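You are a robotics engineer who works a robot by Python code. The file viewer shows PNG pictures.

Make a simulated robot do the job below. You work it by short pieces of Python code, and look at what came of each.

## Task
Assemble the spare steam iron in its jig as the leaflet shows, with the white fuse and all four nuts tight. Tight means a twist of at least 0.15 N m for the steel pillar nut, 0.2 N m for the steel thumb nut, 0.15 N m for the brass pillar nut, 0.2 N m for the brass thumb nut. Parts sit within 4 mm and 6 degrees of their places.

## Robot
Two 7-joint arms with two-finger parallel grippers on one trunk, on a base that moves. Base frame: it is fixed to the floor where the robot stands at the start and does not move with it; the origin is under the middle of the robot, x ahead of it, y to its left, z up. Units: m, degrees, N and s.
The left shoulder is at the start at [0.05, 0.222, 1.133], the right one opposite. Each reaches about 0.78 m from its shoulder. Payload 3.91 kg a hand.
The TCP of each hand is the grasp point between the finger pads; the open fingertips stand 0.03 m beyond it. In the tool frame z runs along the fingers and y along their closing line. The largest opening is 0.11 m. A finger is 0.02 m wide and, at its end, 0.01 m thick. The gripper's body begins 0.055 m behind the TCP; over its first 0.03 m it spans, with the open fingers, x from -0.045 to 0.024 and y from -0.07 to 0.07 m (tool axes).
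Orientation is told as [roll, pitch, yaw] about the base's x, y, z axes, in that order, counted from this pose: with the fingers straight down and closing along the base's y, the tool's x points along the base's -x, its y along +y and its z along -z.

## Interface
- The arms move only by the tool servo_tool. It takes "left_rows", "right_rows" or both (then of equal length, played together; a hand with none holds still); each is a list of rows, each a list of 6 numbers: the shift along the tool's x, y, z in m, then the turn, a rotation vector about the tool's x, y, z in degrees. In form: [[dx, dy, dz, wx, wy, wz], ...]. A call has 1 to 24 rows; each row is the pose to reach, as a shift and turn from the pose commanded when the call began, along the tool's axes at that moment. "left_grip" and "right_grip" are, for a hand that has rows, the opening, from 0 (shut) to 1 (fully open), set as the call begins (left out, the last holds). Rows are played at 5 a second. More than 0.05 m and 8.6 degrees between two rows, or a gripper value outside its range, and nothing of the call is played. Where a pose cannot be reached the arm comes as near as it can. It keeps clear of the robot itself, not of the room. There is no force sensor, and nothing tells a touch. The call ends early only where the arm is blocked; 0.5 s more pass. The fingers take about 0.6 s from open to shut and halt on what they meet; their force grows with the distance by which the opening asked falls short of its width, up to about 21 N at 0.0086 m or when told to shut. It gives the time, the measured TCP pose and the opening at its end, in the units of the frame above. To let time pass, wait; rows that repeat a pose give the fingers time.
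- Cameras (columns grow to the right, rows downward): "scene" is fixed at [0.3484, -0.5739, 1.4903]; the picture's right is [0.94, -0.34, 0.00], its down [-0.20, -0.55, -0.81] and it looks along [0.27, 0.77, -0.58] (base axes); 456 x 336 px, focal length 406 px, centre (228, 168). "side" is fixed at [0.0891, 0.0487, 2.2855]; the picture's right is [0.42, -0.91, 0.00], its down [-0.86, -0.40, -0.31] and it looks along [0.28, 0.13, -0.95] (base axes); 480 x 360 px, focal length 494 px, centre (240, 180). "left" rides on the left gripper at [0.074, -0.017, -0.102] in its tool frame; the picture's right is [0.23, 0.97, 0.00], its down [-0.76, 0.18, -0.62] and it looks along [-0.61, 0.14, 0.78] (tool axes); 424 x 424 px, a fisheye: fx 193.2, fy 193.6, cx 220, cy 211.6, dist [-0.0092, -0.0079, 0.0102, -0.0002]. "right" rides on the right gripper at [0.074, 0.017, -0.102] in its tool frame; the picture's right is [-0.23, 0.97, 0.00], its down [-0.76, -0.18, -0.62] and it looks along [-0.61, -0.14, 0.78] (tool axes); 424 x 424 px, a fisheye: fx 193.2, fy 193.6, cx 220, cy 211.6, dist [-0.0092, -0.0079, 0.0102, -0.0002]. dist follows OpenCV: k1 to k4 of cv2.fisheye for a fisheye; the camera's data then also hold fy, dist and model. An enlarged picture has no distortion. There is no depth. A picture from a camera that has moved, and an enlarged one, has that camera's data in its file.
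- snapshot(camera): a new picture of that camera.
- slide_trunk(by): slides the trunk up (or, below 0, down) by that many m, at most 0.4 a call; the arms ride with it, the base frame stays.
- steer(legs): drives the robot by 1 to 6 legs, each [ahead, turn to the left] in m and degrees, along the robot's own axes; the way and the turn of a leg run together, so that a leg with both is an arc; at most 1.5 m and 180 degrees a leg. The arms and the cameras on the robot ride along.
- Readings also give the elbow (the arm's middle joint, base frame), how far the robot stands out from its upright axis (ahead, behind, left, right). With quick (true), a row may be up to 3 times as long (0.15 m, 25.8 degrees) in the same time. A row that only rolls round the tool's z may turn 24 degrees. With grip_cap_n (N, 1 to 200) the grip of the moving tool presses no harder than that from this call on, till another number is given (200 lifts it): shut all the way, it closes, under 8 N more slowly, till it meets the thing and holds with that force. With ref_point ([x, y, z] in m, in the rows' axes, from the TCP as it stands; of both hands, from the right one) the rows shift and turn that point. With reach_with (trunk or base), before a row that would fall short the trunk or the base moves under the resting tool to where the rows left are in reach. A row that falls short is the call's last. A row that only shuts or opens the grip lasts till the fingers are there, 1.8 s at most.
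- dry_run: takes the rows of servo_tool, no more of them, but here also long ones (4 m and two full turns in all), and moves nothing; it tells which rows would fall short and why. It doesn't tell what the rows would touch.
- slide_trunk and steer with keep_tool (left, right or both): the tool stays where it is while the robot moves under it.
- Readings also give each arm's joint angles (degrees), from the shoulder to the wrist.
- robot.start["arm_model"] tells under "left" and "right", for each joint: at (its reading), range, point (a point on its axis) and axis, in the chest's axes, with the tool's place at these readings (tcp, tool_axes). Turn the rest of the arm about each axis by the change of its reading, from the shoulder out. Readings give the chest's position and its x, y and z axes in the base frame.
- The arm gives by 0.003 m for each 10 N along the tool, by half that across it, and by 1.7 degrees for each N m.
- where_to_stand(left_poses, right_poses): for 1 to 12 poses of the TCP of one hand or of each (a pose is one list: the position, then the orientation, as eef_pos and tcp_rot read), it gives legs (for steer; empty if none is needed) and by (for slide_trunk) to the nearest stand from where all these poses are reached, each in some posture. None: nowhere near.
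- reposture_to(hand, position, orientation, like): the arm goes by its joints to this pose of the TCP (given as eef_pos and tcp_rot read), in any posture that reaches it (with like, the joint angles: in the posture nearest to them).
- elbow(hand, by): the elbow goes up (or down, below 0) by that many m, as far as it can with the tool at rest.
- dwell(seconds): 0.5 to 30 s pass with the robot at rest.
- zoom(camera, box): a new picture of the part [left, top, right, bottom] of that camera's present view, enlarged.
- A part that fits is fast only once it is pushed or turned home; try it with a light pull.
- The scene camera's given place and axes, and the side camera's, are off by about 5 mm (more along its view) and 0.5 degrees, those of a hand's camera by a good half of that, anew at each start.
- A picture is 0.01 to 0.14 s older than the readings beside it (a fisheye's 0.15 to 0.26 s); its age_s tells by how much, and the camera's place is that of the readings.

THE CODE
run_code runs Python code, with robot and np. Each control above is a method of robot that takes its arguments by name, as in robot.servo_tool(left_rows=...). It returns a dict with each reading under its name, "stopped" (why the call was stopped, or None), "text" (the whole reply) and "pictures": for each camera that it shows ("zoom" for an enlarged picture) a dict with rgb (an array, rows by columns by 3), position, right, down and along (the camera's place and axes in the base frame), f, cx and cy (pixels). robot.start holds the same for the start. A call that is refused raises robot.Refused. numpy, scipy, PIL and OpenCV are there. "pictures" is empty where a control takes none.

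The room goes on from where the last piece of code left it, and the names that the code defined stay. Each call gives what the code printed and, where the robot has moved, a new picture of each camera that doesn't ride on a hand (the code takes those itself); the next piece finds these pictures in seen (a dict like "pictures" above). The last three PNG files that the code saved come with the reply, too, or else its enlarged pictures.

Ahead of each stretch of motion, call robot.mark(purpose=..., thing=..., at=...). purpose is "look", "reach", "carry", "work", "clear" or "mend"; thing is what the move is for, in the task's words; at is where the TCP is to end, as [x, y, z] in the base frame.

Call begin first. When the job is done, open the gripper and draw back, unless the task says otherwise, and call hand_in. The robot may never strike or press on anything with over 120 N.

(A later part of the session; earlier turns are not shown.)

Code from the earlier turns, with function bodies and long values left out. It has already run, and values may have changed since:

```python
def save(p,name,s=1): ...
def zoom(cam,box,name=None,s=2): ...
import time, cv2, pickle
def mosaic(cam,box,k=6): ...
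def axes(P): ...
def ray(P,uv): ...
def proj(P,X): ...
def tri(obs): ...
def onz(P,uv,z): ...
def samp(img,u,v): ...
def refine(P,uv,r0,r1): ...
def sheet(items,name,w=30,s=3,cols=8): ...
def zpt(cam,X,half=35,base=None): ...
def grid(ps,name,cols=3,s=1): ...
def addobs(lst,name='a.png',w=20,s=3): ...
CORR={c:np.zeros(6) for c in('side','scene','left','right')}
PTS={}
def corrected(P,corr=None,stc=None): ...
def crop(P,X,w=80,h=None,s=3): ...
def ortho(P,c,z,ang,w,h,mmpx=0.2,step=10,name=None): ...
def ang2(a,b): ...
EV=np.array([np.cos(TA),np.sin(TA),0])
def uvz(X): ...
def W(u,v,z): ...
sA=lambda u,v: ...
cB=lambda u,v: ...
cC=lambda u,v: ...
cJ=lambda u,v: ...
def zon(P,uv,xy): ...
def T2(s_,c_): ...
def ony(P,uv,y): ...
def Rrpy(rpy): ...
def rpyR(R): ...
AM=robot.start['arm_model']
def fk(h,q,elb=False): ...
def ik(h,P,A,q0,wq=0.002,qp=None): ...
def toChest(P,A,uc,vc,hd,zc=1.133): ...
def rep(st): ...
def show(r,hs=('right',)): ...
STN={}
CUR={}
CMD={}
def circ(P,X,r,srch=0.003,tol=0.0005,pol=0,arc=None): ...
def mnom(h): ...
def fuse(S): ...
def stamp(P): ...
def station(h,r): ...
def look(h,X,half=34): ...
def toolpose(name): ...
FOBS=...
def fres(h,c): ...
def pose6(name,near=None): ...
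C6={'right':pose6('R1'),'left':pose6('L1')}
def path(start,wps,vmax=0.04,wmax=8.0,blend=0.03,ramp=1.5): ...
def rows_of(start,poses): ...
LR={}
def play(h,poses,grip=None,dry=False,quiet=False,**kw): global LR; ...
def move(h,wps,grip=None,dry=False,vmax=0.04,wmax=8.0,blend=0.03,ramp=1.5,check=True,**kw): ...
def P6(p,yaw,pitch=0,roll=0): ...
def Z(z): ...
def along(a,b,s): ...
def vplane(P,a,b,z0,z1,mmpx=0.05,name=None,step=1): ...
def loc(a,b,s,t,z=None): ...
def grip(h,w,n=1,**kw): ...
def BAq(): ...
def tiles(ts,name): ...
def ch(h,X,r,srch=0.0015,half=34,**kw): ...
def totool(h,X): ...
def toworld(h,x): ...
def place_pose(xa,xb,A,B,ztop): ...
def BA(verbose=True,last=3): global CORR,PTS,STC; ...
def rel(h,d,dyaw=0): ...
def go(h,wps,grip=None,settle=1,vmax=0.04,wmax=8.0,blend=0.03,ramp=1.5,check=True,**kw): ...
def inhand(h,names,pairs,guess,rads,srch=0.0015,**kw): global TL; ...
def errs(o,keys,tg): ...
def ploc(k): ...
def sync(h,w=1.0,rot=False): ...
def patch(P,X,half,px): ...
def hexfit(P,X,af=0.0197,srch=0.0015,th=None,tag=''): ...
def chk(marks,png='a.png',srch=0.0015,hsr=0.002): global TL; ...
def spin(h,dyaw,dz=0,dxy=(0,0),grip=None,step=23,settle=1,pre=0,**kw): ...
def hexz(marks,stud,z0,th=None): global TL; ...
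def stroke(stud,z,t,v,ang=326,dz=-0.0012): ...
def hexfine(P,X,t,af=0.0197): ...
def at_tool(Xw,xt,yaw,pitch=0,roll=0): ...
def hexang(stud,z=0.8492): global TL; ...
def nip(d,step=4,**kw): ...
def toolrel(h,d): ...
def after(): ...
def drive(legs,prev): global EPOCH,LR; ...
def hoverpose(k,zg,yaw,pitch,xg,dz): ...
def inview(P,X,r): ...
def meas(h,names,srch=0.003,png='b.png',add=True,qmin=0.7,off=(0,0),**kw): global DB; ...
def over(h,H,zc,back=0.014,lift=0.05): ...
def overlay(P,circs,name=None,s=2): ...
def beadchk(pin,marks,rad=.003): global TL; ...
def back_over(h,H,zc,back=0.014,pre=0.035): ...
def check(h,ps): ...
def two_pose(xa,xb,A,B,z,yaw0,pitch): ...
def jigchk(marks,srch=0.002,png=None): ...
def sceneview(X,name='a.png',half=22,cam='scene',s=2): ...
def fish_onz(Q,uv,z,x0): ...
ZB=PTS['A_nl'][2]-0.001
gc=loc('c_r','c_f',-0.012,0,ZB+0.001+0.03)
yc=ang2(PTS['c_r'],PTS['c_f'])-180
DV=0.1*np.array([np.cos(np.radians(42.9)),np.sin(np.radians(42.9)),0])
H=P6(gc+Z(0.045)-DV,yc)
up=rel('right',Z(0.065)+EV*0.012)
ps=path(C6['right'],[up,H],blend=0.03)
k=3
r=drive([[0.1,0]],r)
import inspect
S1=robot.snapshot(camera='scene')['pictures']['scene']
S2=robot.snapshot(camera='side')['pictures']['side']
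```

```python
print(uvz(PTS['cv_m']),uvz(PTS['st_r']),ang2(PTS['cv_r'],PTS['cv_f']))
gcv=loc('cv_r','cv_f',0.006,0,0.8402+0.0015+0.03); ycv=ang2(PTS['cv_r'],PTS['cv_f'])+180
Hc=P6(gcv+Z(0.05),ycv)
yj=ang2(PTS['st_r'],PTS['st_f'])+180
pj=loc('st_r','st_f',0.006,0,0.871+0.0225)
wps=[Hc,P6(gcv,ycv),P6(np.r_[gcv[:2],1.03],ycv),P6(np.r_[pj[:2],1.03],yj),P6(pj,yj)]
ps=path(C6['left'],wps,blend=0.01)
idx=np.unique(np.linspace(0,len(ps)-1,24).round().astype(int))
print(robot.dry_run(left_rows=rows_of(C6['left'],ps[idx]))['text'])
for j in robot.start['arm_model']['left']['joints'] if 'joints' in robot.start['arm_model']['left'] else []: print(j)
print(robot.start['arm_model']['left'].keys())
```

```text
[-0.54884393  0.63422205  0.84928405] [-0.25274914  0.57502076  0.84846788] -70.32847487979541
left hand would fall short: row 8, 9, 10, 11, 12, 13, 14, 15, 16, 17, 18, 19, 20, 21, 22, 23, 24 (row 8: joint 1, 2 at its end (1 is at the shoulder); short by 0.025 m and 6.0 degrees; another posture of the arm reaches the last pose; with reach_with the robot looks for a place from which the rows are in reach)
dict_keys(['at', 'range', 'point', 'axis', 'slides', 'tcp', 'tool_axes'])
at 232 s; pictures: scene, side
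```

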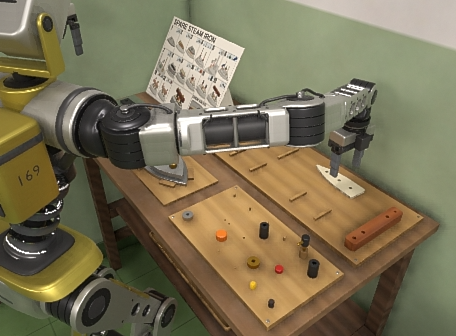

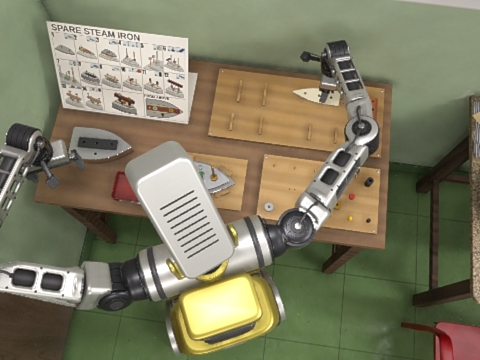

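```python
CP=np.array(LR['chest position']); CA=np.array(LR['chest axes']).T
def w2c(p6): return CA.T@(p6[:3]-CP), CA.T@Rrpy(p6[3:])
q0=np.array(LR['left_joint angles'])
print(AM['left']['range'])
p,A=fk('left',q0); print(CP+CA@p)
for zH in (0.05,0.10):
    Hc=P6(gcv+Z(zH),ycv)
    q1,e=ik('left',*w2c(Hc),[80,56,-89,86,-95,82,-83]); print(q1.round(0),e)
    for t in np.linspace(0,1,11):
        p,A,pts,ax=fk('left',q0+(q1-q0)*t,True)
        pw=CP+CA@p; cam=CP+CA@(p+A@[0.074,-0.017,-0.102])
        print(round(t,1),'tcp',uvz(pw).round(3),'z',(CA@A[:,2]).round(2),'elb',uvz(CP+CA@pts[3]).round(3),'wr',uvz(CP+CA@pts[5]).round(3),'cam',uvz(cam).round(3))
# leaflet corners
S1['cam']='scene'; S2['cam']='side'
for a,b in [((350/2,33/2),(94/2,43/2)),((489/2,97/2),(375/2,77/2)),((291/2,205/2),(125/2,215/2))]:
    X=tri([(corrected(S1),np.array(a)),(corrected(S2),np.array(b))]); print(uvz(X[0]).round(3),X[1:])
print(uvz(onz(corrected(S2),np.array([376/2,247/2]),0.803)))
```

```text
[[-66.0, 170.0], [-23.0, 147.0], [-147.0, 147.0], [2.0, 144.0], [-164.0, 164.0], [-115.0, 115.0], [-172.0, 172.0]]
[0.27745043 0.64911048 1.10986262]
[ 87.  35. -87.  72. -93.  90. -76.] 5.8160507567621626e-05
0.0 tcp [-0.54   0.455  1.11 ] z [-0.  0. -1.] elb [-0.567  0.167  1.297] wr [-0.54   0.455  1.3  ] cam [-0.492  0.395  1.212]
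0.1 tcp [-0.606  0.421  1.109] z [ 0.1 -0.  -1. ] elb [-0.577  0.118  1.268] wr [-0.611  0.403  1.298] cam [-0.544  0.371  1.208]
0.2 tcp [-0.653  0.39   1.086] z [ 0.19 -0.03 -0.98] elb [-0.585  0.084  1.227] wr [-0.669  0.356  1.272] cam [-0.588  0.351  1.188]
0.3 tcp [-0.68   0.373  1.046] z [ 0.27 -0.08 -0.96] elb [-0.593  0.069  1.18 ] wr [-0.71   0.328  1.228] cam [-0.621  0.345  1.154]
0.4 tcp [-0.688  0.378  0.997] z [ 0.33 -0.15 -0.93] elb [-0.601  0.074  1.132] wr [-0.733  0.326  1.174] cam [-0.64   0.358  1.113]
0.5 tcp [-0.677  0.405  0.951] z [ 0.36 -0.23 -0.91] elb [-0.607  0.098  1.09 ] wr [-0.739  0.353  1.123] cam [-0.641  0.392  1.072]
0.6 tcp [-0.653  0.448  0.916] z [ 0.34 -0.3  -0.89] elb [-0.612  0.138  1.061] wr [-0.725  0.403  1.085] cam [-0.626  0.442  1.04 ]
0.7 tcp [-0.62   0.499  0.895] z [ 0.28 -0.33 -0.9 ] elb [-0.613  0.19   1.048] wr [-0.695  0.466  1.066] cam [-0.595  0.501  1.02 ]
0.8 tcp [-0.585  0.549  0.889] z [ 0.19 -0.3  -0.93] elb [-0.608  0.246  1.053] wr [-0.651  0.531  1.067] cam [-0.553  0.56   1.012]
0.9 tcp [-0.557  0.595  0.898] z [ 0.09 -0.19 -0.98] elb [-0.596  0.3    1.075] wr [-0.597  0.589  1.084] cam [-0.507  0.612  1.014]
1.0 tcp [-0.539  0.635  0.922] z [-0. -0. -1.] elb [-0.576  0.348  1.112] wr [-0.539  0.635  1.112] cam [-0.466  0.655  1.024]
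[ 92.  35. -86.  72. -90.  95. -76.] 6.627278333592757e-05
0.0 tcp [-0.54   0.455  1.11 ] z [-0.  0. -1.] elb [-0.567  0.167  1.297] wr [-0.54   0.455  1.3  ] cam [-0.492  0.395  1.212]
0.1 tcp [-0.605  0.42   1.112] z [ 0.1  -0.   -0.99] elb [-0.576  0.117  1.269] wr [-0.611  0.402  1.301] cam [-0.544  0.37   1.212]
0.2 tcp [-0.651  0.388  1.093] z [ 0.2  -0.03 -0.98] elb [-0.584  0.082  1.228] wr [-0.667  0.354  1.279] cam [-0.587  0.349  1.195]
0.3 tcp [-0.678  0.372  1.056] z [ 0.28 -0.08 -0.96] elb [-0.592  0.067  1.18 ] wr [-0.709  0.325  1.237] cam [-0.619  0.342  1.165]
0.4 tcp [-0.685  0.378  1.011] z [ 0.35 -0.16 -0.92] elb [-0.601  0.074  1.132] wr [-0.733  0.324  1.187] cam [-0.638  0.355  1.127]
0.5 tcp [-0.675  0.407  0.97 ] z [ 0.37 -0.24 -0.9 ] elb [-0.608  0.1    1.092] wr [-0.739  0.352  1.141] cam [-0.641  0.39   1.092]
0.6 tcp [-0.652  0.451  0.94 ] z [ 0.36 -0.31 -0.88] elb [-0.614  0.142  1.065] wr [-0.728  0.404  1.108] cam [-0.627  0.442  1.065]
0.7 tcp [-0.62   0.502  0.926] z [ 0.29 -0.34 -0.89] elb [-0.615  0.194  1.056] wr [-0.698  0.468  1.095] cam [-0.597  0.502  1.051]
0.8 tcp [-0.586  0.553  0.927] z [ 0.2  -0.31 -0.93] elb [-0.61   0.251  1.065] wr [-0.654  0.534  1.103] cam [-0.555  0.561  1.05 ]
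0.9 tcp [-0.557  0.597  0.942] z [ 0.1  -0.2  -0.98] elb [-0.597  0.304  1.093] wr [-0.599  0.591  1.127] cam [-0.508  0.613  1.058]
1.0 tcp [-0.539  0.635  0.972] z [-0. -0. -1.] elb [-0.575  0.349  1.135] wr [-0.539  0.635  1.162] cam [-0.466  0.655  1.074]
[-0.702  0.91   1.064] ([np.float64(0.0007895213354089063), np.float64(0.0007895213354087166)],)
[-0.286  0.911  1.064] ([np.float64(0.00013783078125810283), np.float64(0.00013783078125801908)],)
[-0.735  0.775  0.746] ([np.float64(0.010083314136416905), np.float64(0.010083314136417047)],)
[-0.2839092   0.76200883  0.803     ]
at 232 s; pictures: none, as the robot has not moved
```

```python
P=zoom('side',[0,170,140,275],'a.png',2)
P2=zoom('side',[0,0,140,105],'b.png',2)
Q=corrected(S2)
for uv in [(85,230),(78,255),(72,280)]: print(uvz(onz(Q,np.array(uv,float),0)).round(3))
for uv in [(36,200),(62,105)]: print(uvz(onz(Q,np.array(uv,float),0.803)).round(3))
```

```text
[-0.812  0.509  0.   ]
[-0.816  0.389  0.   ]
[-0.815  0.273  0.   ]
[-0.708  0.437  0.803]
[-0.711  0.769  0.803]
at 232 s; pictures: a.png, b.png
```

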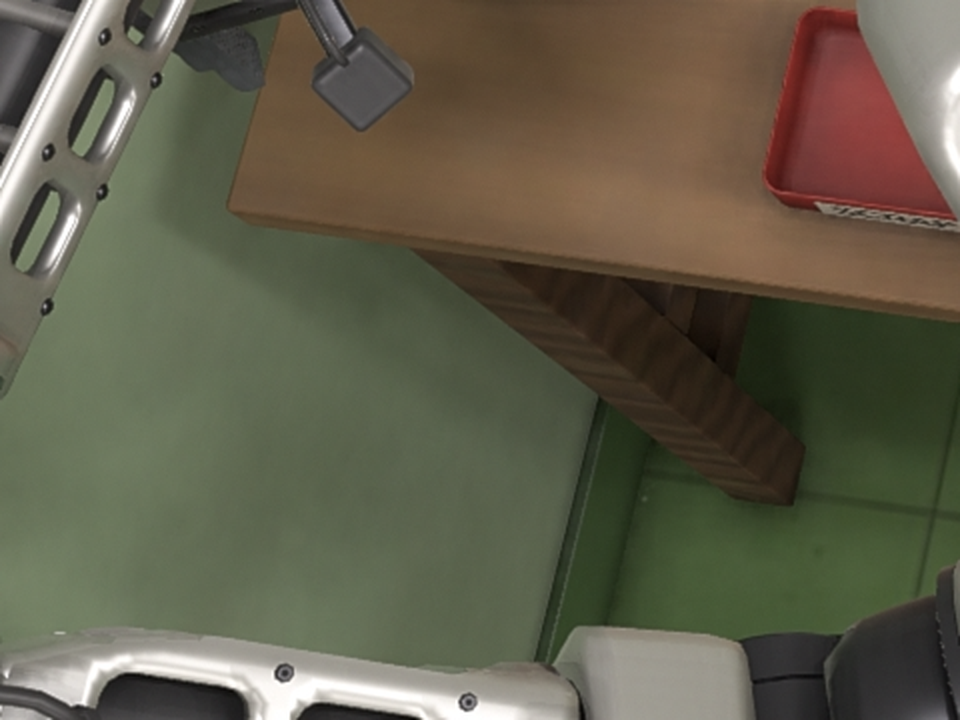

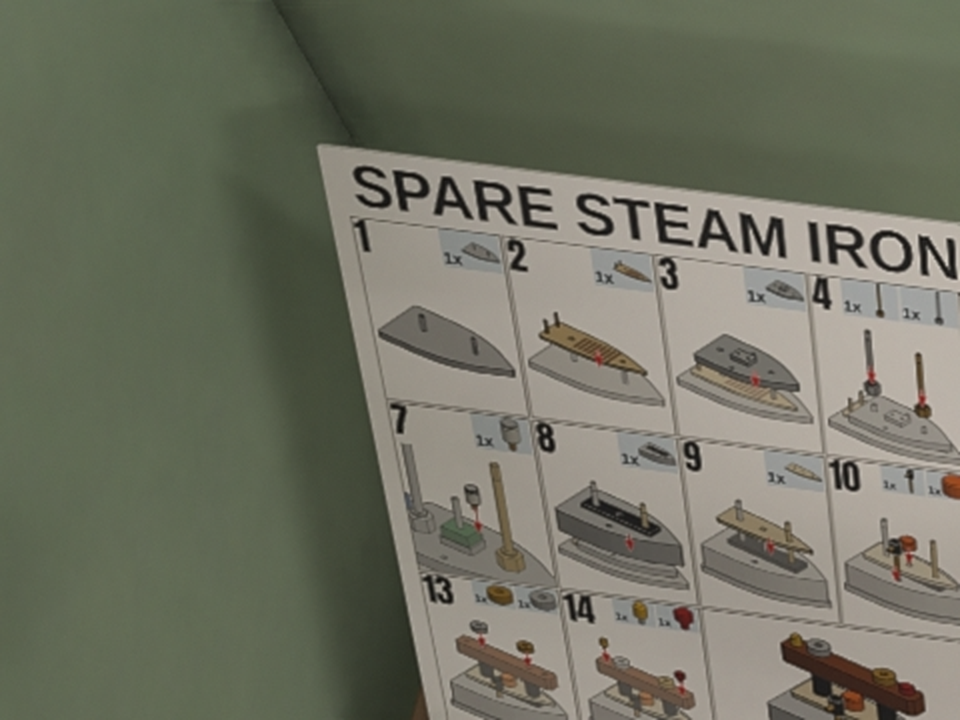

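```python
P['cam']='side'
Q=corrected(P)
for uv in [(320,230),(305,310)]: print('floor',uvz(onz(Q,np.array(uv,float),0)).round(3))
def jpath(q0,q1,n=21):
    out=[]
    for t in np.linspace(0,1,n):
        p,A,pts,ax=fk('left',q0+(q1-q0)*t,True)
        K=[p+A@[0,0.06,0.03],p+A@[0,-0.06,0.03],p+A@[0.074,-0.017,-0.102],pts[3],pts[5],p]
        out.append([uvz(CP+CA@k) for k in K])
    return np.array(out)
res_=[]
for u in (-0.54,-0.5,-0.45,-0.4):
  for v in (0.42,0.48,0.54,0.6):
    for z in (0.98,1.05):
      for yw in (70,110):
        E=P6(W(u,v,z),yw)
        for like in ([80,56,-89,86,-95,82,-83],[40,70,-40,100,-90,90,-100],[120,60,-110,100,-90,90,-80]):
            q1,e=ik('left',*w2c(E),like)
            if e>0.5 or q1[1]>80: continue
            J=jpath(q0,q1,11); res_.append((J[:,4,0].min(),J[:,:2,0].min(),J[:,:2,2].min(),u,v,z,yw,q1.round(0)))
res_.sort(key=lambda r:-r[0])
for r in res_[:25]: print(np.round(r[:3],3),r[3:])
print()
for r in [r for r in res_ if r[4]>=0.54][:12]: print(np.round(r[:3],3),r[3:])
```

```text
floor [-0.765  0.481  0.   ]
floor [-0.76   0.371  0.   ]
[-0.601 -0.613  0.941] (-0.4, 0.42, 0.98, 110, array([ 65.,  51., -51., 138., -87., 114., -31.]))
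[-0.601 -0.62   0.94 ] (-0.4, 0.42, 0.98, 70, array([ 65.,  51., -51., 138., -87., 114., -71.]))
[-0.604 -0.626  0.945] (-0.45, 0.42, 0.98, 70, array([ 59.,  59., -44., 133., -89., 114., -84.]))
[-0.604 -0.62   0.945] (-0.45, 0.42, 0.98, 110, array([ 59.,  59., -44., 133., -88., 114., -44.]))
[-0.605 -0.609  1.003] (-0.4, 0.42, 1.05, 110, array([ 85.,  52., -56., 133., -71., 114., -29.]))
[-0.605 -0.613  0.994] (-0.4, 0.42, 1.05, 70, array([ 85.,  52., -56., 133., -71., 114., -69.]))
[-0.607 -0.617  0.95 ] (-0.4, 0.42, 0.98, 110, array([ 95.,  59., -83., 138., -81.,  95., -33.]))
[-0.608 -0.624  0.944] (-0.4, 0.42, 0.98, 70, array([ 97.,  59., -86., 138., -80.,  94., -74.]))
[-0.608 -0.616  0.997] (-0.4, 0.42, 1.05, 70, array([103.,  57., -76., 133., -68., 103., -73.]))
[-0.609 -0.612  1.005] (-0.4, 0.42, 1.05, 110, array([106.,  57., -80., 133., -67., 101., -34.]))
[-0.61  -0.615  1.004] (-0.45, 0.42, 1.05, 110, array([ 84.,  61., -56., 129., -74., 114., -42.]))
[-0.61  -0.621  0.997] (-0.45, 0.42, 1.05, 70, array([ 84.,  61., -56., 129., -74., 114., -82.]))
[-0.611 -0.627  0.948] (-0.5, 0.42, 0.98, 110, array([ 56.,  66., -40., 128., -90., 112., -57.]))
[-0.611 -0.637  0.948] (-0.5, 0.42, 0.98, 70, array([ 56.,  66., -40., 128., -90., 112., -97.]))
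[-0.612 -0.631  0.944] (-0.45, 0.42, 0.98, 70, array([ 92.,  67., -81., 133., -82.,  97., -86.]))
[-0.612 -0.625  0.949] (-0.45, 0.42, 0.98, 110, array([ 93.,  67., -82., 133., -82.,  97., -46.]))
[-0.614 -0.625  0.945] (-0.4, 0.42, 0.98, 70, array([ 117.,   58., -107.,  138.,  -76.,   84.,  -76.]))
[-0.614 -0.625  0.996] (-0.45, 0.42, 1.05, 70, array([101.,  64., -75., 129., -71., 106., -85.]))
[-0.615 -0.619  0.997] (-0.4, 0.42, 1.05, 70, array([ 125.,   57., -101.,  133.,  -63.,   91.,  -78.]))
[-0.615 -0.619  0.95 ] (-0.4, 0.42, 0.98, 110, array([ 119.,   57., -110.,  138.,  -76.,   82.,  -36.]))
[-0.615 -0.618  1.003] (-0.45, 0.42, 1.05, 110, array([103.,  65., -78., 129., -70., 104., -45.]))
[-0.616 -0.615  1.005] (-0.4, 0.42, 1.05, 110, array([ 129.,   56., -105.,  133.,  -62.,   89.,  -39.]))
[-0.619 -0.625  1.006] (-0.5, 0.42, 1.05, 110, array([ 83.,  67., -56., 123., -77., 114., -55.]))
[-0.619 -0.632  1.001] (-0.5, 0.42, 1.05, 70, array([ 83.,  67., -56., 123., -77., 114., -95.]))
[-0.621 -0.635  0.941] (-0.45, 0.42, 0.98, 70, array([ 117.,   66., -109.,  133.,  -78.,   87.,  -88.]))

[-0.657 -0.646  0.916] (-0.4, 0.54, 0.98, 70, array([ 74.,  36., -62., 111., -96., 112., -82.]))
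[-0.657 -0.639  0.926] (-0.4, 0.54, 0.98, 110, array([ 76.,  37., -64., 111., -95., 110., -42.]))
[-0.659 -0.644  0.924] (-0.4, 0.54, 0.98, 70, array([ 93.,  41., -84., 111., -85.,  96., -82.]))
[-0.659 -0.637  0.935] (-0.4, 0.54, 0.98, 110, array([ 94.,  41., -85., 111., -85.,  95., -42.]))
[-0.66  -0.642  0.929] (-0.4, 0.54, 0.98, 70, array([ 109.,   40., -104.,  111.,  -77.,   83.,  -84.]))
[-0.66  -0.634  0.941] (-0.4, 0.54, 0.98, 110, array([ 111.,   39., -107.,  111.,  -76.,   82.,  -44.]))
[-0.662 -0.635  0.972] (-0.4, 0.54, 1.05, 110, array([ 87.,  36., -64., 107., -85., 114., -40.]))
[-0.662 -0.642  0.963] (-0.4, 0.54, 1.05, 70, array([ 87.,  36., -64., 107., -85., 114., -80.]))
[-0.662 -0.646  0.927] (-0.45, 0.54, 0.98, 110, array([ 70.,  41., -56., 108., -99., 114., -52.]))
[-0.662 -0.657  0.92 ] (-0.45, 0.54, 0.98, 70, array([ 70.,  41., -56., 108., -99., 114., -92.]))
[-0.663 -0.641  0.967] (-0.4, 0.54, 1.05, 70, array([100.,  39., -80., 107., -77., 103., -82.]))
[-0.663 -0.633  0.977] (-0.4, 0.54, 1.05, 110, array([102.,  39., -83., 107., -76., 101., -42.]))
at 232 s; pictures: none, as the robot has not moved
```

```python
E=P6(W(-0.505,0.48,1.03),ycv-15)
q1,e=ik('left',*w2c(E),[90,58,-78,120,-80,100,-65]); print(q1.round(0),e)
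J=jpath(q0,q1,11)
for j in J: print('tcp',j[5].round(3),'tips',j[0].round(3),j[1].round(3),'elb',j[3].round(3),'wr',j[4].round(3))
q=q1
for w in wps:
    q,e=ik('left',*w2c(w),q); p,A,pts,ax=fk('left',q,True); print(uvz(w[:3]).round(3),q.round(0),round(e,2),'elb',uvz(CP+CA@pts[3]).round(3))
```

```text
[ 94.  60. -76. 113. -81. 105. -74.] 2.1513701949671924e-05
tcp [-0.54   0.455  1.11 ] tips [-0.594  0.428  1.08 ] [-0.486  0.481  1.08 ] elb [-0.567  0.167  1.297] wr [-0.54   0.455  1.3  ]
tcp [-0.581  0.416  1.113] tips [-0.626  0.378  1.081] [-0.535  0.456  1.084] elb [-0.57   0.121  1.28 ] wr [-0.581  0.409  1.302]
tcp [-0.606  0.383  1.103] tips [-0.641  0.338  1.068] [-0.569  0.434  1.078] elb [-0.574  0.085  1.252] wr [-0.614  0.369  1.292]
tcp [-0.619  0.363  1.083] tips [-0.643  0.313  1.045] [-0.589  0.419  1.062] elb [-0.58   0.063  1.218] wr [-0.636  0.341  1.271]
tcp [-0.619  0.357  1.059] tips [-0.633  0.306  1.019] [-0.595  0.417  1.041] elb [-0.587  0.056  1.181] wr [-0.649  0.331  1.245]
tcp [-0.609  0.366  1.037] tips [-0.617  0.313  0.996] [-0.589  0.428  1.02 ] elb [-0.595  0.064  1.147] wr [-0.651  0.337  1.22 ]
tcp [-0.592  0.386  1.021] tips [-0.596  0.332  0.98 ] [-0.573  0.448  1.004] elb [-0.605  0.084  1.12 ] wr [-0.642  0.359  1.202]
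tcp [-0.57   0.411  1.012] tips [-0.573  0.356  0.974] [-0.551  0.473  0.993] elb [-0.614  0.115  1.105] wr [-0.621  0.39   1.194]
tcp [-0.546  0.438  1.012] tips [-0.551  0.381  0.976] [-0.527  0.498  0.99 ] elb [-0.62   0.153  1.103] wr [-0.59   0.424  1.196]
tcp [-0.523  0.461  1.018] tips [-0.531  0.404  0.985] [-0.506  0.521  0.992] elb [-0.623  0.191  1.116] wr [-0.55   0.456  1.206]
tcp [-0.505  0.48   1.03 ] tips [-0.518  0.421  1.   ] [-0.492  0.539  1.   ] elb [-0.62   0.227  1.141] wr [-0.505  0.48   1.22 ]
[-0.539  0.635  0.922] [ 85.  35. -85.  72. -94.  91. -76.] 0.0 elb [-0.575  0.348  1.106]
[-0.539  0.635  0.872] [ 81.  35. -86.  71. -97.  86. -77.] 0.0 elb [-0.572  0.349  1.084]
[-0.539  0.635  1.03 ] [ 96.  33. -81.  69. -90. 103. -77.] 0.0 elb [-0.569  0.355  1.155]
[-0.203  0.575  1.03 ] [100.   5. -82.  97. -79.  98. -22.] 0.0 elb [-0.459  0.448  1.177]
[-0.203  0.575  0.894] [ 87.   6. -95. 100. -94.  86. -21.] 0.0 elb [-0.463  0.451  1.107]
at 232 s; pictures: none, as the robot has not moved
```

```python
station('left',LR); B=STN[CUR['left']]['B']; save(B,'a.png',2)
ts=[]; LF=[]
for X in [(0.01,0.0551,0.03),(-0.01,0.0551,0.03),(0.01,-0.0551,0.03),(-0.01,-0.0551,0.03)]:
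    Xw=toworld('left',X); P=look('left',Xw,34); uv=proj(corrected(P),Xw); LF.append((P,np.array(X),uv))
    im=P['rgb'].copy(); im=np.clip((im/255.)**0.6*255,0,255).astype(np.uint8); cv2.circle(im,(int(uv[0]),int(uv[1])),3,(255,0,0),1); ts.append({'rgb':im}); print(uv,im.shape)
grid(ts,'b.png',2,1)
ts=[]
for P,X,uv in FOBS:
    im=P['rgb'].copy(); im=np.clip((im/255.)**0.6*255,0,255).astype(np.uint8); cv2.circle(im,(int(uv[0]),int(uv[1])),3,(255,0,0),1); ts.append({'rgb':im})
grid(ts,'c.png',2,1)
```

```text
[189.80210628 225.90168294] (424, 424, 3)
[195.9110005 215.3247414] (424, 424, 3)
[240.23438471 237.45398606] (424, 424, 3)
[236.31537528 229.70100998] (424, 424, 3)
at 232 s; pictures: a.png, b.png, c.png
```

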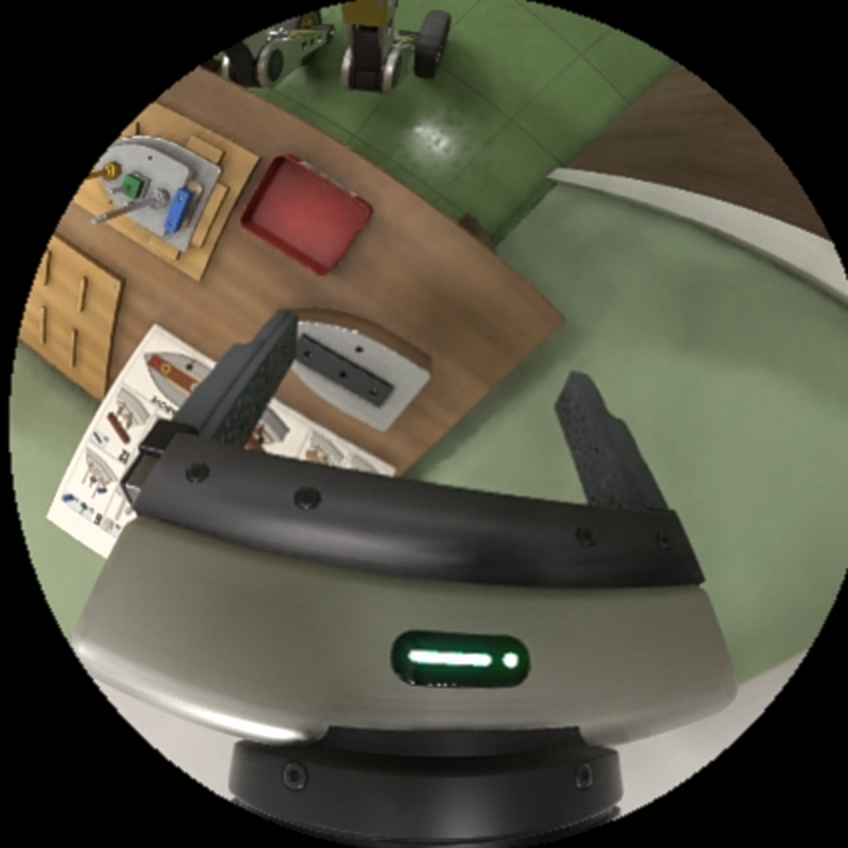

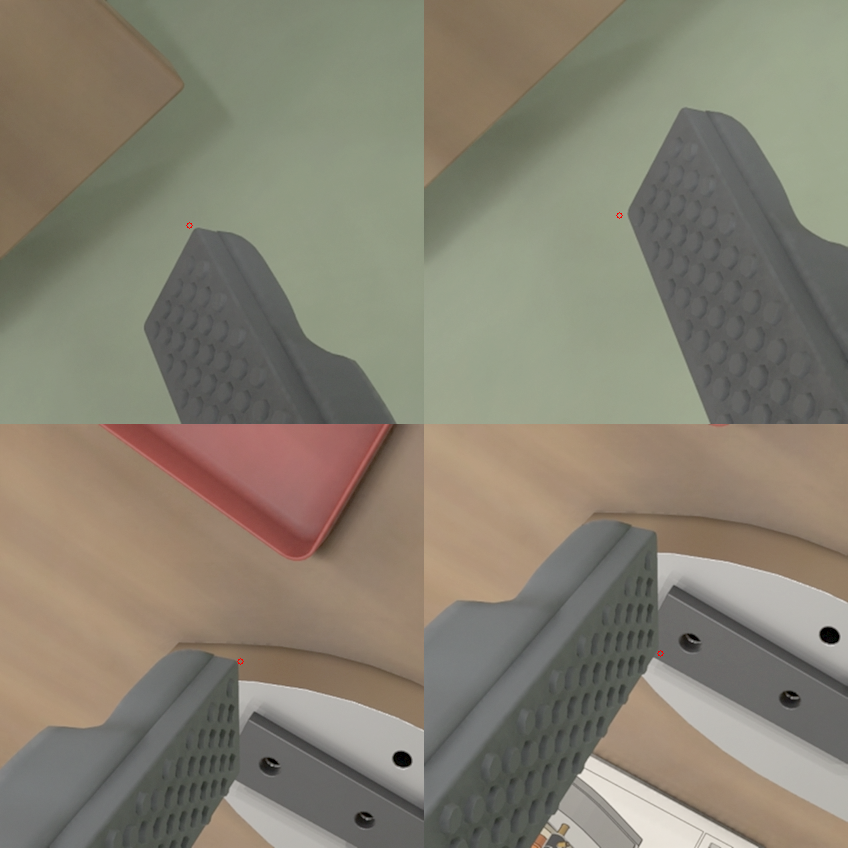

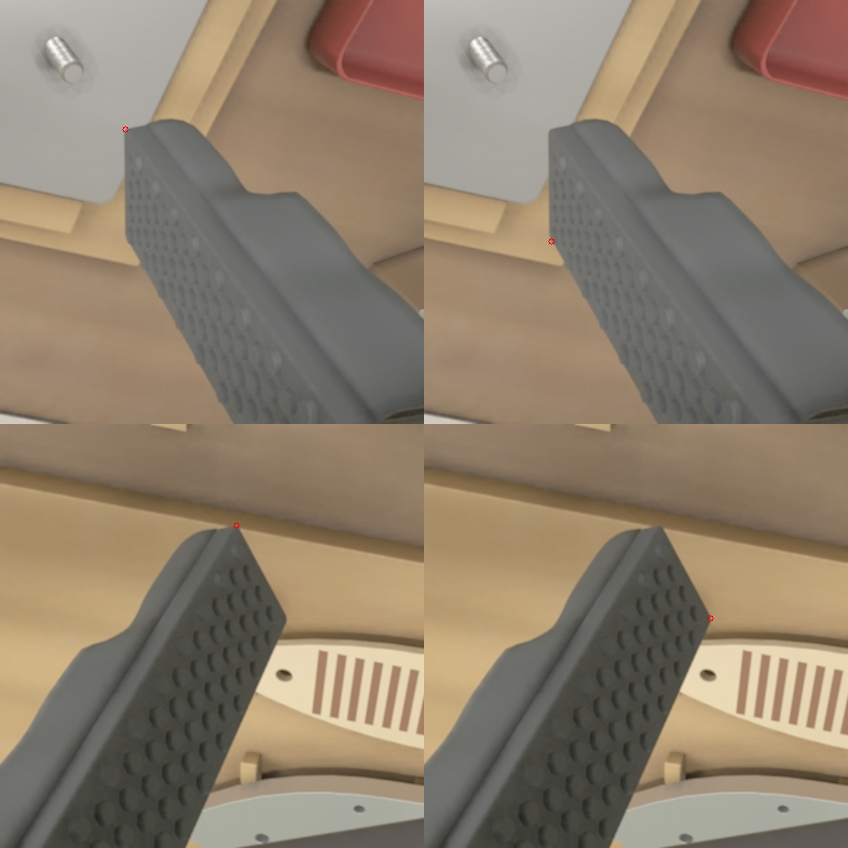

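```python
for (P,X,_),uv in zip(LF,[(196.5,227),(204,215),(238.7,235.5),(233,226)]): FOBS.append((P,X,np.array(uv,float)))
meas('left',['cv_r','cv_m','cv_f','cv_v','top_s','q_near'],0.005,png='a.png'); sd=BA(last=1)
print({k:(PTS[k].round(4),(sd[k]*1000).round(1)) for k in ['cv_r','cv_m','cv_f','cv_v'] if k in sd}); print(mnom('left')[0]+mnom('left')[1]@CORR['left'][:3])
robot.mark(purpose='reach',thing='cover',at=[float(x) for x in gcv])
r=robot.reposture_to(hand='left',position=[float(x) for x in E[:3]],orientation=[0,0,float(E[5])],like=[float(x) for x in q1]); LR=r; show(r,('left',)); print(r['text'][:300])
C6['left']=E.copy(); CMD['left']=(E[:3].copy(),Rrpy(E[3:]))
```

```text
cv_r d [ 0.47 -0.47] r 4.57 q 0.97 
cv_m d [ 0.4  -0.46] r 4.56 q 0.96 
cv_f d [ 0.36 -0.01] r 4.53 q 0.89 
cv_v d [ 0.53 -0.35] r 4.4 q 1.0 
top_s d [-0.46  1.4 ] r 2.9 q 1.0 
q_near d [-0.26  0.82] r 2.63 q 1.0 
cost 114.7 n 411
left mount [  73.08  -14.54 -102.44] [ 0.04 -0.16 -0.  ] sd [0.3 0.3 0.4]
L2 [-0.47 -0.12  0.46] [-0.02  0.01  0.  ]
{'cv_r': (array([0.4333, 0.7465, 0.8495]), array([0.3, 0.5, 0.6])), 'cv_m': (array([0.4467, 0.7091, 0.8495]), array([0.3, 0.4, 0.5])), 'cv_f': (array([0.4625, 0.665 , 0.8495]), array([0.3, 0.4, 0.5])), 'cv_v': (array([0.4157, 0.6981, 0.8405]), array([0.3, 0.5, 0.7]))}
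[ 0.07307683 -0.01454478 -0.10243582]
t 236.5 stopped None base [0.199, 0.1693, 43.0] chest [0.1971, 0.1688, 1.1354]
  left [0.3124, 0.6233, 1.0303] [0.0, -0.1, 94.9] gap 0.1103 q [92.1, 60.2, -75.9, 113.6, -82.6, 104.2, -73.5]
time: 236.5
left_eef_pos: [0.3124, 0.6233, 1.0303]
left_tcp_rot: [0.0, -0.1, 94.9]
left_finger_gap: 0.1103
left_joint angles: [92.1, 60.2, -75.9, 113.6, -82.6, 104.2, -73.5]
left_elbow: [0.0367, 0.6611, 1.1454]
right_eef_pos: [0.9196, 0.1307, 0.8895]
right_tcp_rot: [0.3, 0.1, -75.8]
right_finger_gap
at 237 s; pictures: scene, side, a.png
```

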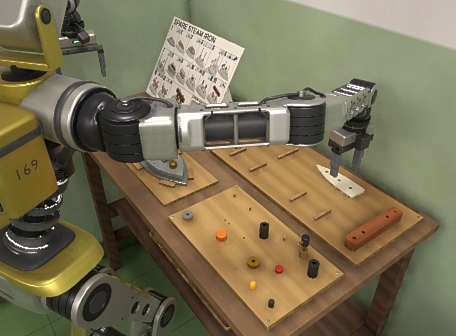

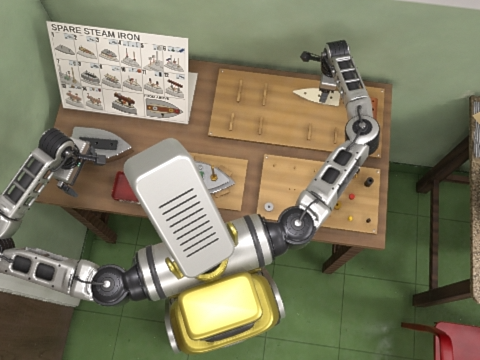

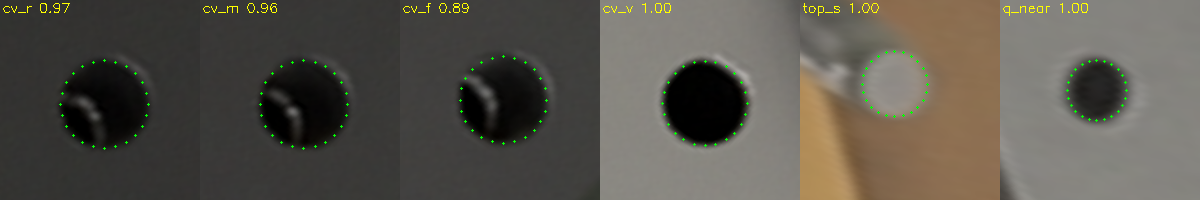

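```python
gcv=loc('cv_r','cv_f',0.006,0,0.8405+0.0015+0.03); ycv=ang2(PTS['cv_r'],PTS['cv_f'])+180
Hc=P6(gcv+Z(0.018),ycv)
mid=P6(gcv+Z(0.07)-EV*0.02,ycv)
robot.mark(purpose='reach',thing='cover',at=[float(x) for x in gcv])
r=go('left',[mid,Hc],grip=0.05,settle=2,blend=0.05)
meas('left',['cv_r','cv_m','cv_f','cv_v'],0.003,png='a.png'); sd=BA(last=1)
v=pose6(CUR['left'],C6['left'][5]); print(v.round(4),((v-C6['left'])*[1e3,1e3,1e3,1,1,1]).round(2))
for k in ['cv_r','cv_m','cv_f','cv_v']: print(k,PTS[k].round(4),(totool('left',PTS[k])*1000).round(1))
save(STN[CUR['left']]['B'],'b.png',2)
```

```text
t 238.4 stopped None base [0.199, 0.1693, 43.0] chest [0.1971, 0.1687, 1.1354]
  left [0.449, 0.7012, 0.891] [-0.1, 0.1, 109.8] gap 0.0504 q [79.7, 34.6, -83.3, 71.3, -98.2, 88.0, -76.6]
cv_r d [0.27 1.24] r 4.53 q 0.72 
cv_m d [0.23 1.24] r 4.63 q 0.64 NO
cv_f d [-0.22  1.07] r 4.89 q 0.79 NO
cv_v d [0.24 1.16] r 4.41 q 0.61 NO
cost 116.0 n 412
left mount [  73.2   -14.47 -102.47] [ 0.03 -0.15  0.  ] sd [0.3 0.3 0.4]
L3 [-0.18 -0.5  -0.32] [-0.02  0.    0.01]
[ 4.492000e-01  7.004000e-01  8.901000e-01 -4.500000e-02  7.720000e-02
  1.097759e+02] [-0.73  0.26  0.07 -0.04  0.08  0.05]
cv_r [0.4334 0.7469 0.8495] [-49.2  -0.8  40.5]
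cv_m [0.4468 0.7094 0.8495] [-9.3 -0.7 40.6]
cv_f [0.4626 0.6652 0.8494] [37.6 -0.7 40.7]
cv_v [0.4158 0.6984 0.8405] [-9.5 32.2 49.6]
at 238 s; pictures: scene, side, a.png, b.png
```

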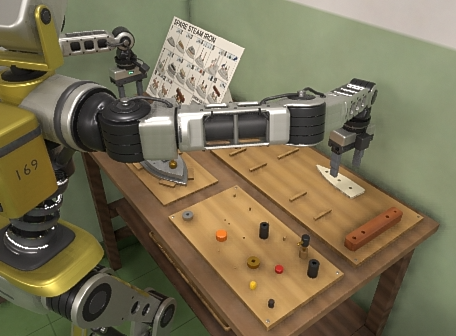

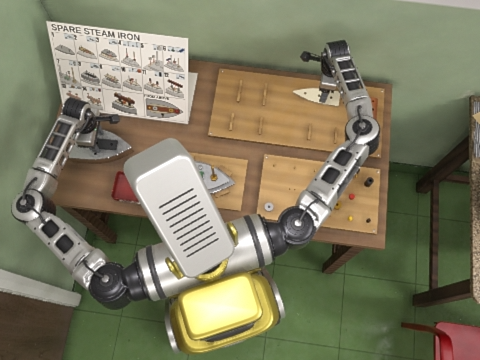

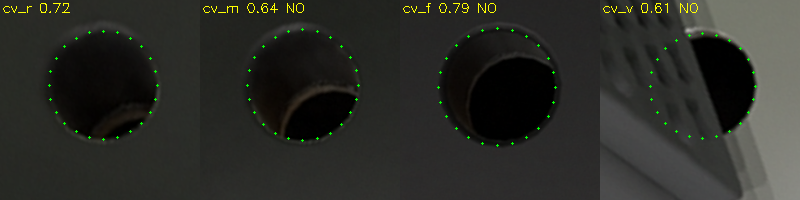

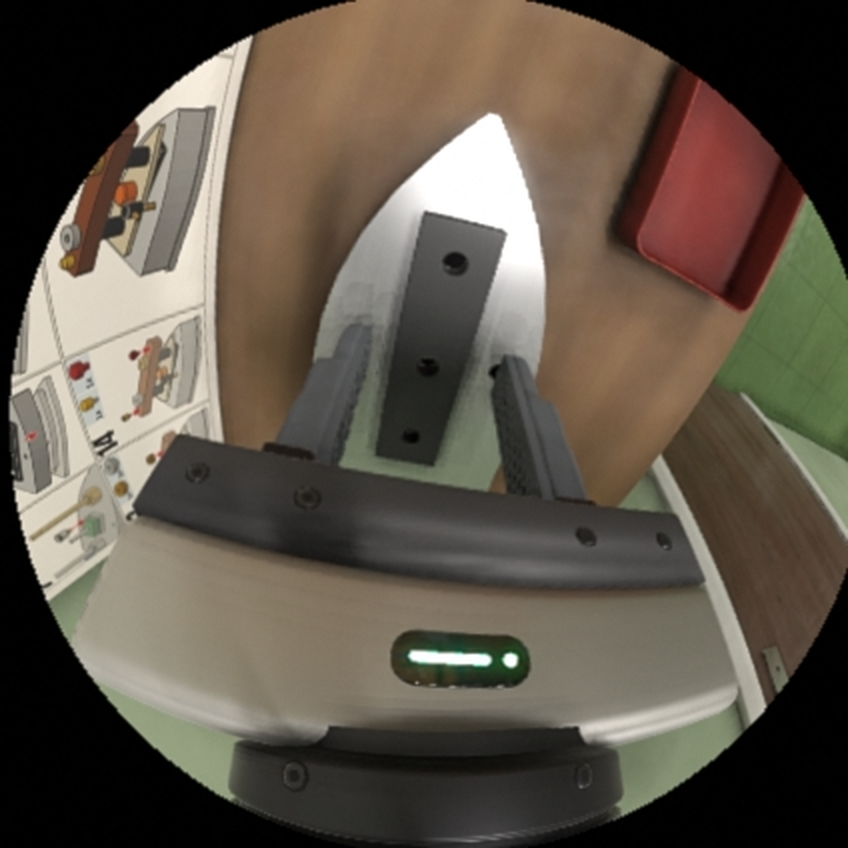

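```python
r=go('left',[toolrel('left',[0,-0.0008,0.018])],settle=0,vmax=0.015)
r=grip('left',0.0,1); r=grip('left',0.0,1,quiet=True); station('left',r); show(r,('left',))
def enh(P,lo=0,hi=90):
    Q=dict(P); Q['rgb']=np.clip((P['rgb'].astype(float)-lo)/(hi-lo)*255,0,255).astype(np.uint8); return Q
ts=[]
for k in ['cv_r','cv_m','cv_f']:
    P=enh(look('left',PTS[k],20),10,80); X,rr,q,t=circ(P,PTS[k],0.0046,0.0025); print(k,((X-PTS[k])*1000).round(2),rr,q,(totool('left',X)*1000).round(2)); ts.append({'rgb':cv2.resize(t,(400,400))})
grid(ts,'a.png',3); save(STN[CUR['left']]['B'],'b.png',2)
```

```text
t 239.3 stopped None base [0.199, 0.1693, 43.0] chest [0.1971, 0.1687, 1.1354]
  left [0.4501, 0.7014, 0.8721] [-0.1, 0.1, 109.8] gap 0.0504 q [78.0, 34.1, -83.9, 70.3, -99.1, 86.0, -77.0]
t 240.3 stopped None base [0.199, 0.1693, 43.0] chest [0.1971, 0.1687, 1.1354]
  left [0.45, 0.7014, 0.8722] [-0.1, 0.1, 109.8] gap 0.0319 q [78.0, 34.1, -83.9, 70.4, -99.1, 85.9, -77.0]
t 240.6 stopped None base [0.199, 0.1693, 43.0] chest [0.1971, 0.1687, 1.1354]
  left [0.45, 0.7014, 0.8722] [-0.1, 0.1, 109.8] gap 0.0319 q [78.0, 34.1, -83.9, 70.4, -99.1, 85.9, -77.0]
cv_r [0.08 0.09 0.  ] 0.004513560404306775 0.8055555555555556 [-4.934e+01  2.000e-02  2.210e+01]
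cv_m [-0.1  0.4  0. ] 0.004619317875131665 0.8055555555555556 [-9.86  0.13 22.16]
cv_f [-0.48  0.51  0.  ] 0.004798476149723518 0.7777777777777778 [36.79  0.44 22.24]
at 241 s; pictures: scene, side, a.png, b.png
```

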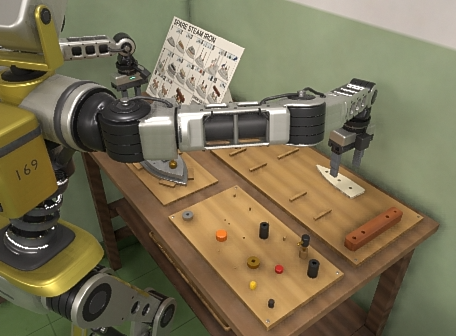

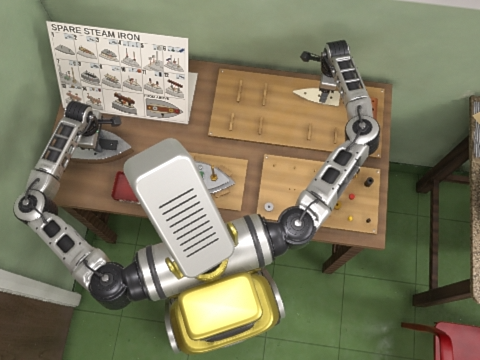

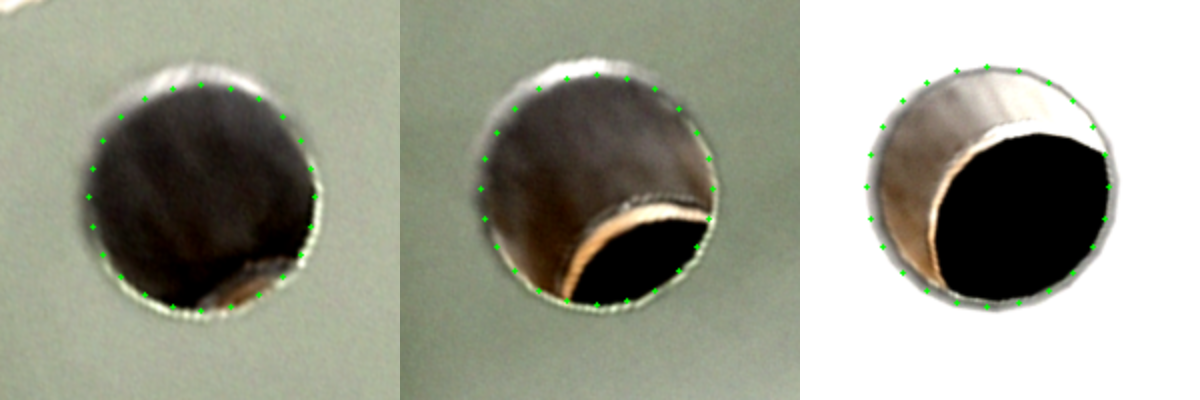

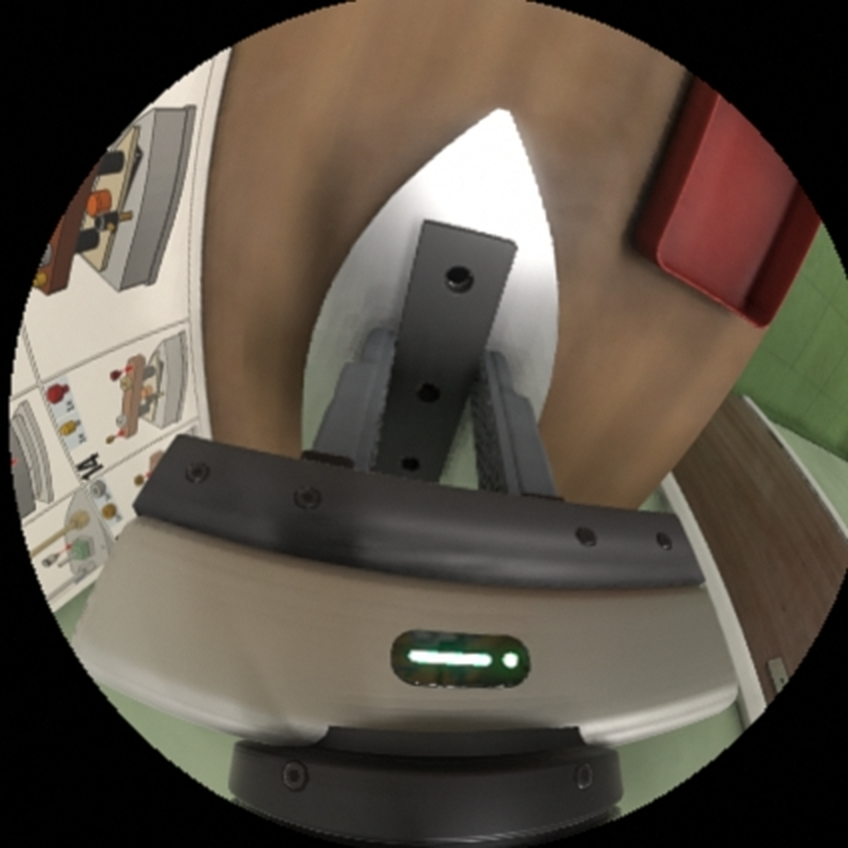

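```python
xr=np.array([-0.0495,0.0,0.0222]); xf=np.array([0.0372,0.0002,0.0222])
Hj=place_pose(xr,xf,PTS['top_s'],PTS['top_b'],0.966)
print(Hj)
a=rel('left',Z(0.07)); b=P6(W(-0.46,0.62,1.04),ycv-0.5); c=Hj.copy(); c[2]=1.04
robot.mark(purpose='carry',thing='cover',at=[float(Hj[0]),float(Hj[1]),0.893])
r=go('left',[a,b,c,Hj],settle=2,vmax=0.035,blend=[0.04,0.05,0.015])
save(STN[CUR['left']]['B'],'b.png',2)
meas('left',['A_nl','A_fl','B_nl','tn_s','B_fl'],0.004,png='a.png')
```

```text
[   0.49165391    0.36188458    0.9882        0.            0.
 -252.65084101]
Traceback (most recent call last):
  File "code113", line 7, in <module>
    r=go('left',[a,b,c,Hj],settle=2,vmax=0.035,blend=[0.04,0.05,0.015])
  File "code34", line 7, in go
    if not t.startswith('every'): raise RuntimeError(t)
                                  ^^^^^^^^^^^^^^^^^^^^^
RuntimeError: left hand would fall short: row 11, 12, 13, 14, 15, 16, 17, 18, 19, 20, 23, 24 (row 11: joint 7 at its end (1 is at the shoulder); short by 0.012 m and 16.0 degrees; another posture of the arm reaches the last pose; with reach_with the robot looks for a place from which the rows are in reach)
at 241 s; pictures: scene, side
```

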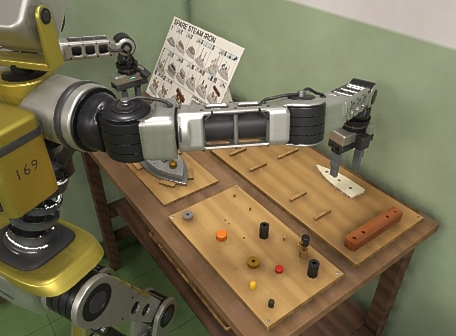

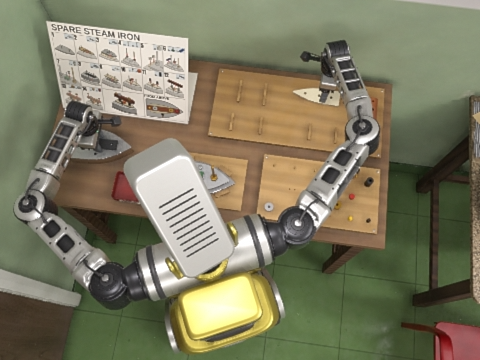

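```python
Hj[5]+=360
c=Hj.copy(); c[2]=1.04
r=go('left',[a,b,c,Hj],settle=2,vmax=0.035,blend=[0.04,0.05,0.015])
save(STN[CUR['left']]['B'],'b.png',2)
meas('left',['A_nl','A_fl','B_nl','tn_s','B_fl'],0.004,png='a.png')
```

```text
t 244.3 stopped None base [0.199, 0.1693, 43.0] chest [0.1988, 0.1673, 1.1377]
  left [0.4918, 0.3622, 0.9879] [0.2, 0.2, 107.5] gap 0.0319 q [93.2, 5.6, -85.5, 99.2, -85.8, 94.1, -21.5]
A_nl d [-1.26 -0.35] r 3.15 q 1.0 
A_fl out of view
B_nl d [-0.66  0.06] r 3.08 q 1.0 
tn_s d [-1.12 -0.35] r 4.24 q 1.0 
B_fl d [-0.52 -0.27] r 3.24 q 1.0
at 244 s; pictures: scene, side, b.png, a.png
```

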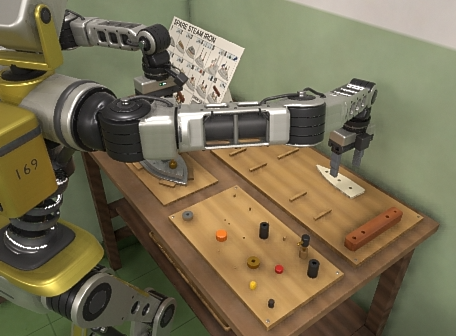

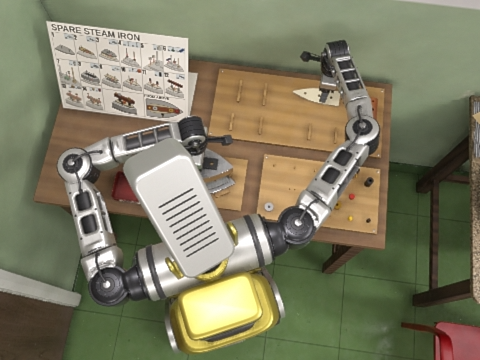

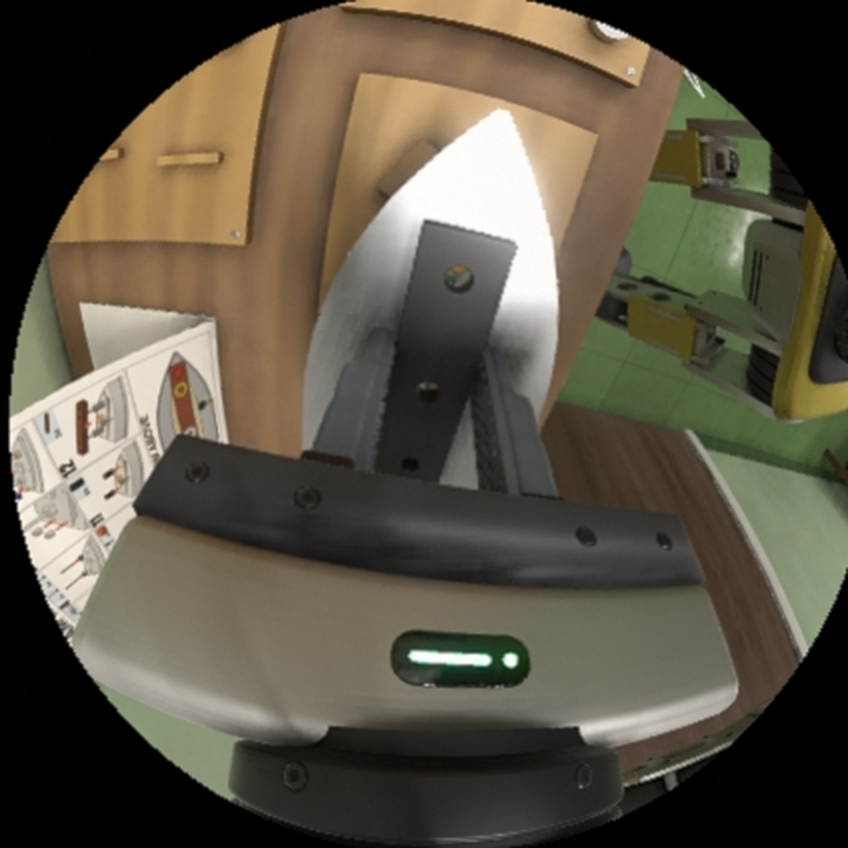

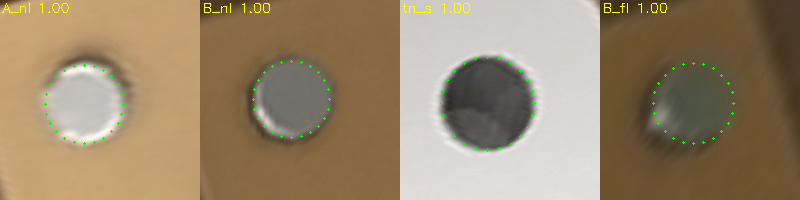

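```python
BA(last=1)
v=pose6(CUR['left'],C6['left'][5]); print(v.round(4),((v-C6['left'])*[1e3,1e3,1e3,1,1,1]).round(2))
ts=[]; o={}
for k,x in [('r',xr),('f',xf)]:
    X0=toworld('left',x); P=look('left',X0,16); X,rr,q,t=circ(enh(P,10,130),X0,0.0046,0.0015); o[k]=X0; print(k,((X-X0)*1000).round(2),rr,q)
    ts.append(overlay(enh(P,0,160),[(X0,0.0046,(0,255,0)),(PTS['top_s' if k=='r' else 'top_b'],0.003,(255,0,0)),(PTS['top_s' if k=='r' else 'top_b']-Z(0.001),0.004,(255,0,255))],s=1))
errs(o,['r','f'],['top_s','top_b']); print(o['r']-PTS['top_s'],o['f']-PTS['top_b'])
grid(ts,'a.png',2,1)
```

```text
cost 117.3 n 416
left mount [  73.25  -14.55 -102.42] [ 0.02 -0.15 -0.02] sd [0.2 0.3 0.4]
L5 [ 0.53  0.03 -0.18] [ 0.   -0.02  0.01]
[  0.4924   0.3627   0.9885   0.2627   0.1598 107.3731] [0.77 0.78 0.3  0.26 0.16 0.02]
r [ 0.07 -0.08  0.  ] 0.004539013416883413 0.6666666666666666
f [-0.07  0.58  0.  ] 0.00486631802142405 0.5138888888888888
err [ 0.69  0.69 19.7 ] yaw 0.02
[0.00080789 0.0002501  0.01957475] [0.00057148 0.00112997 0.01981754]
at 244 s; pictures: a.png
```

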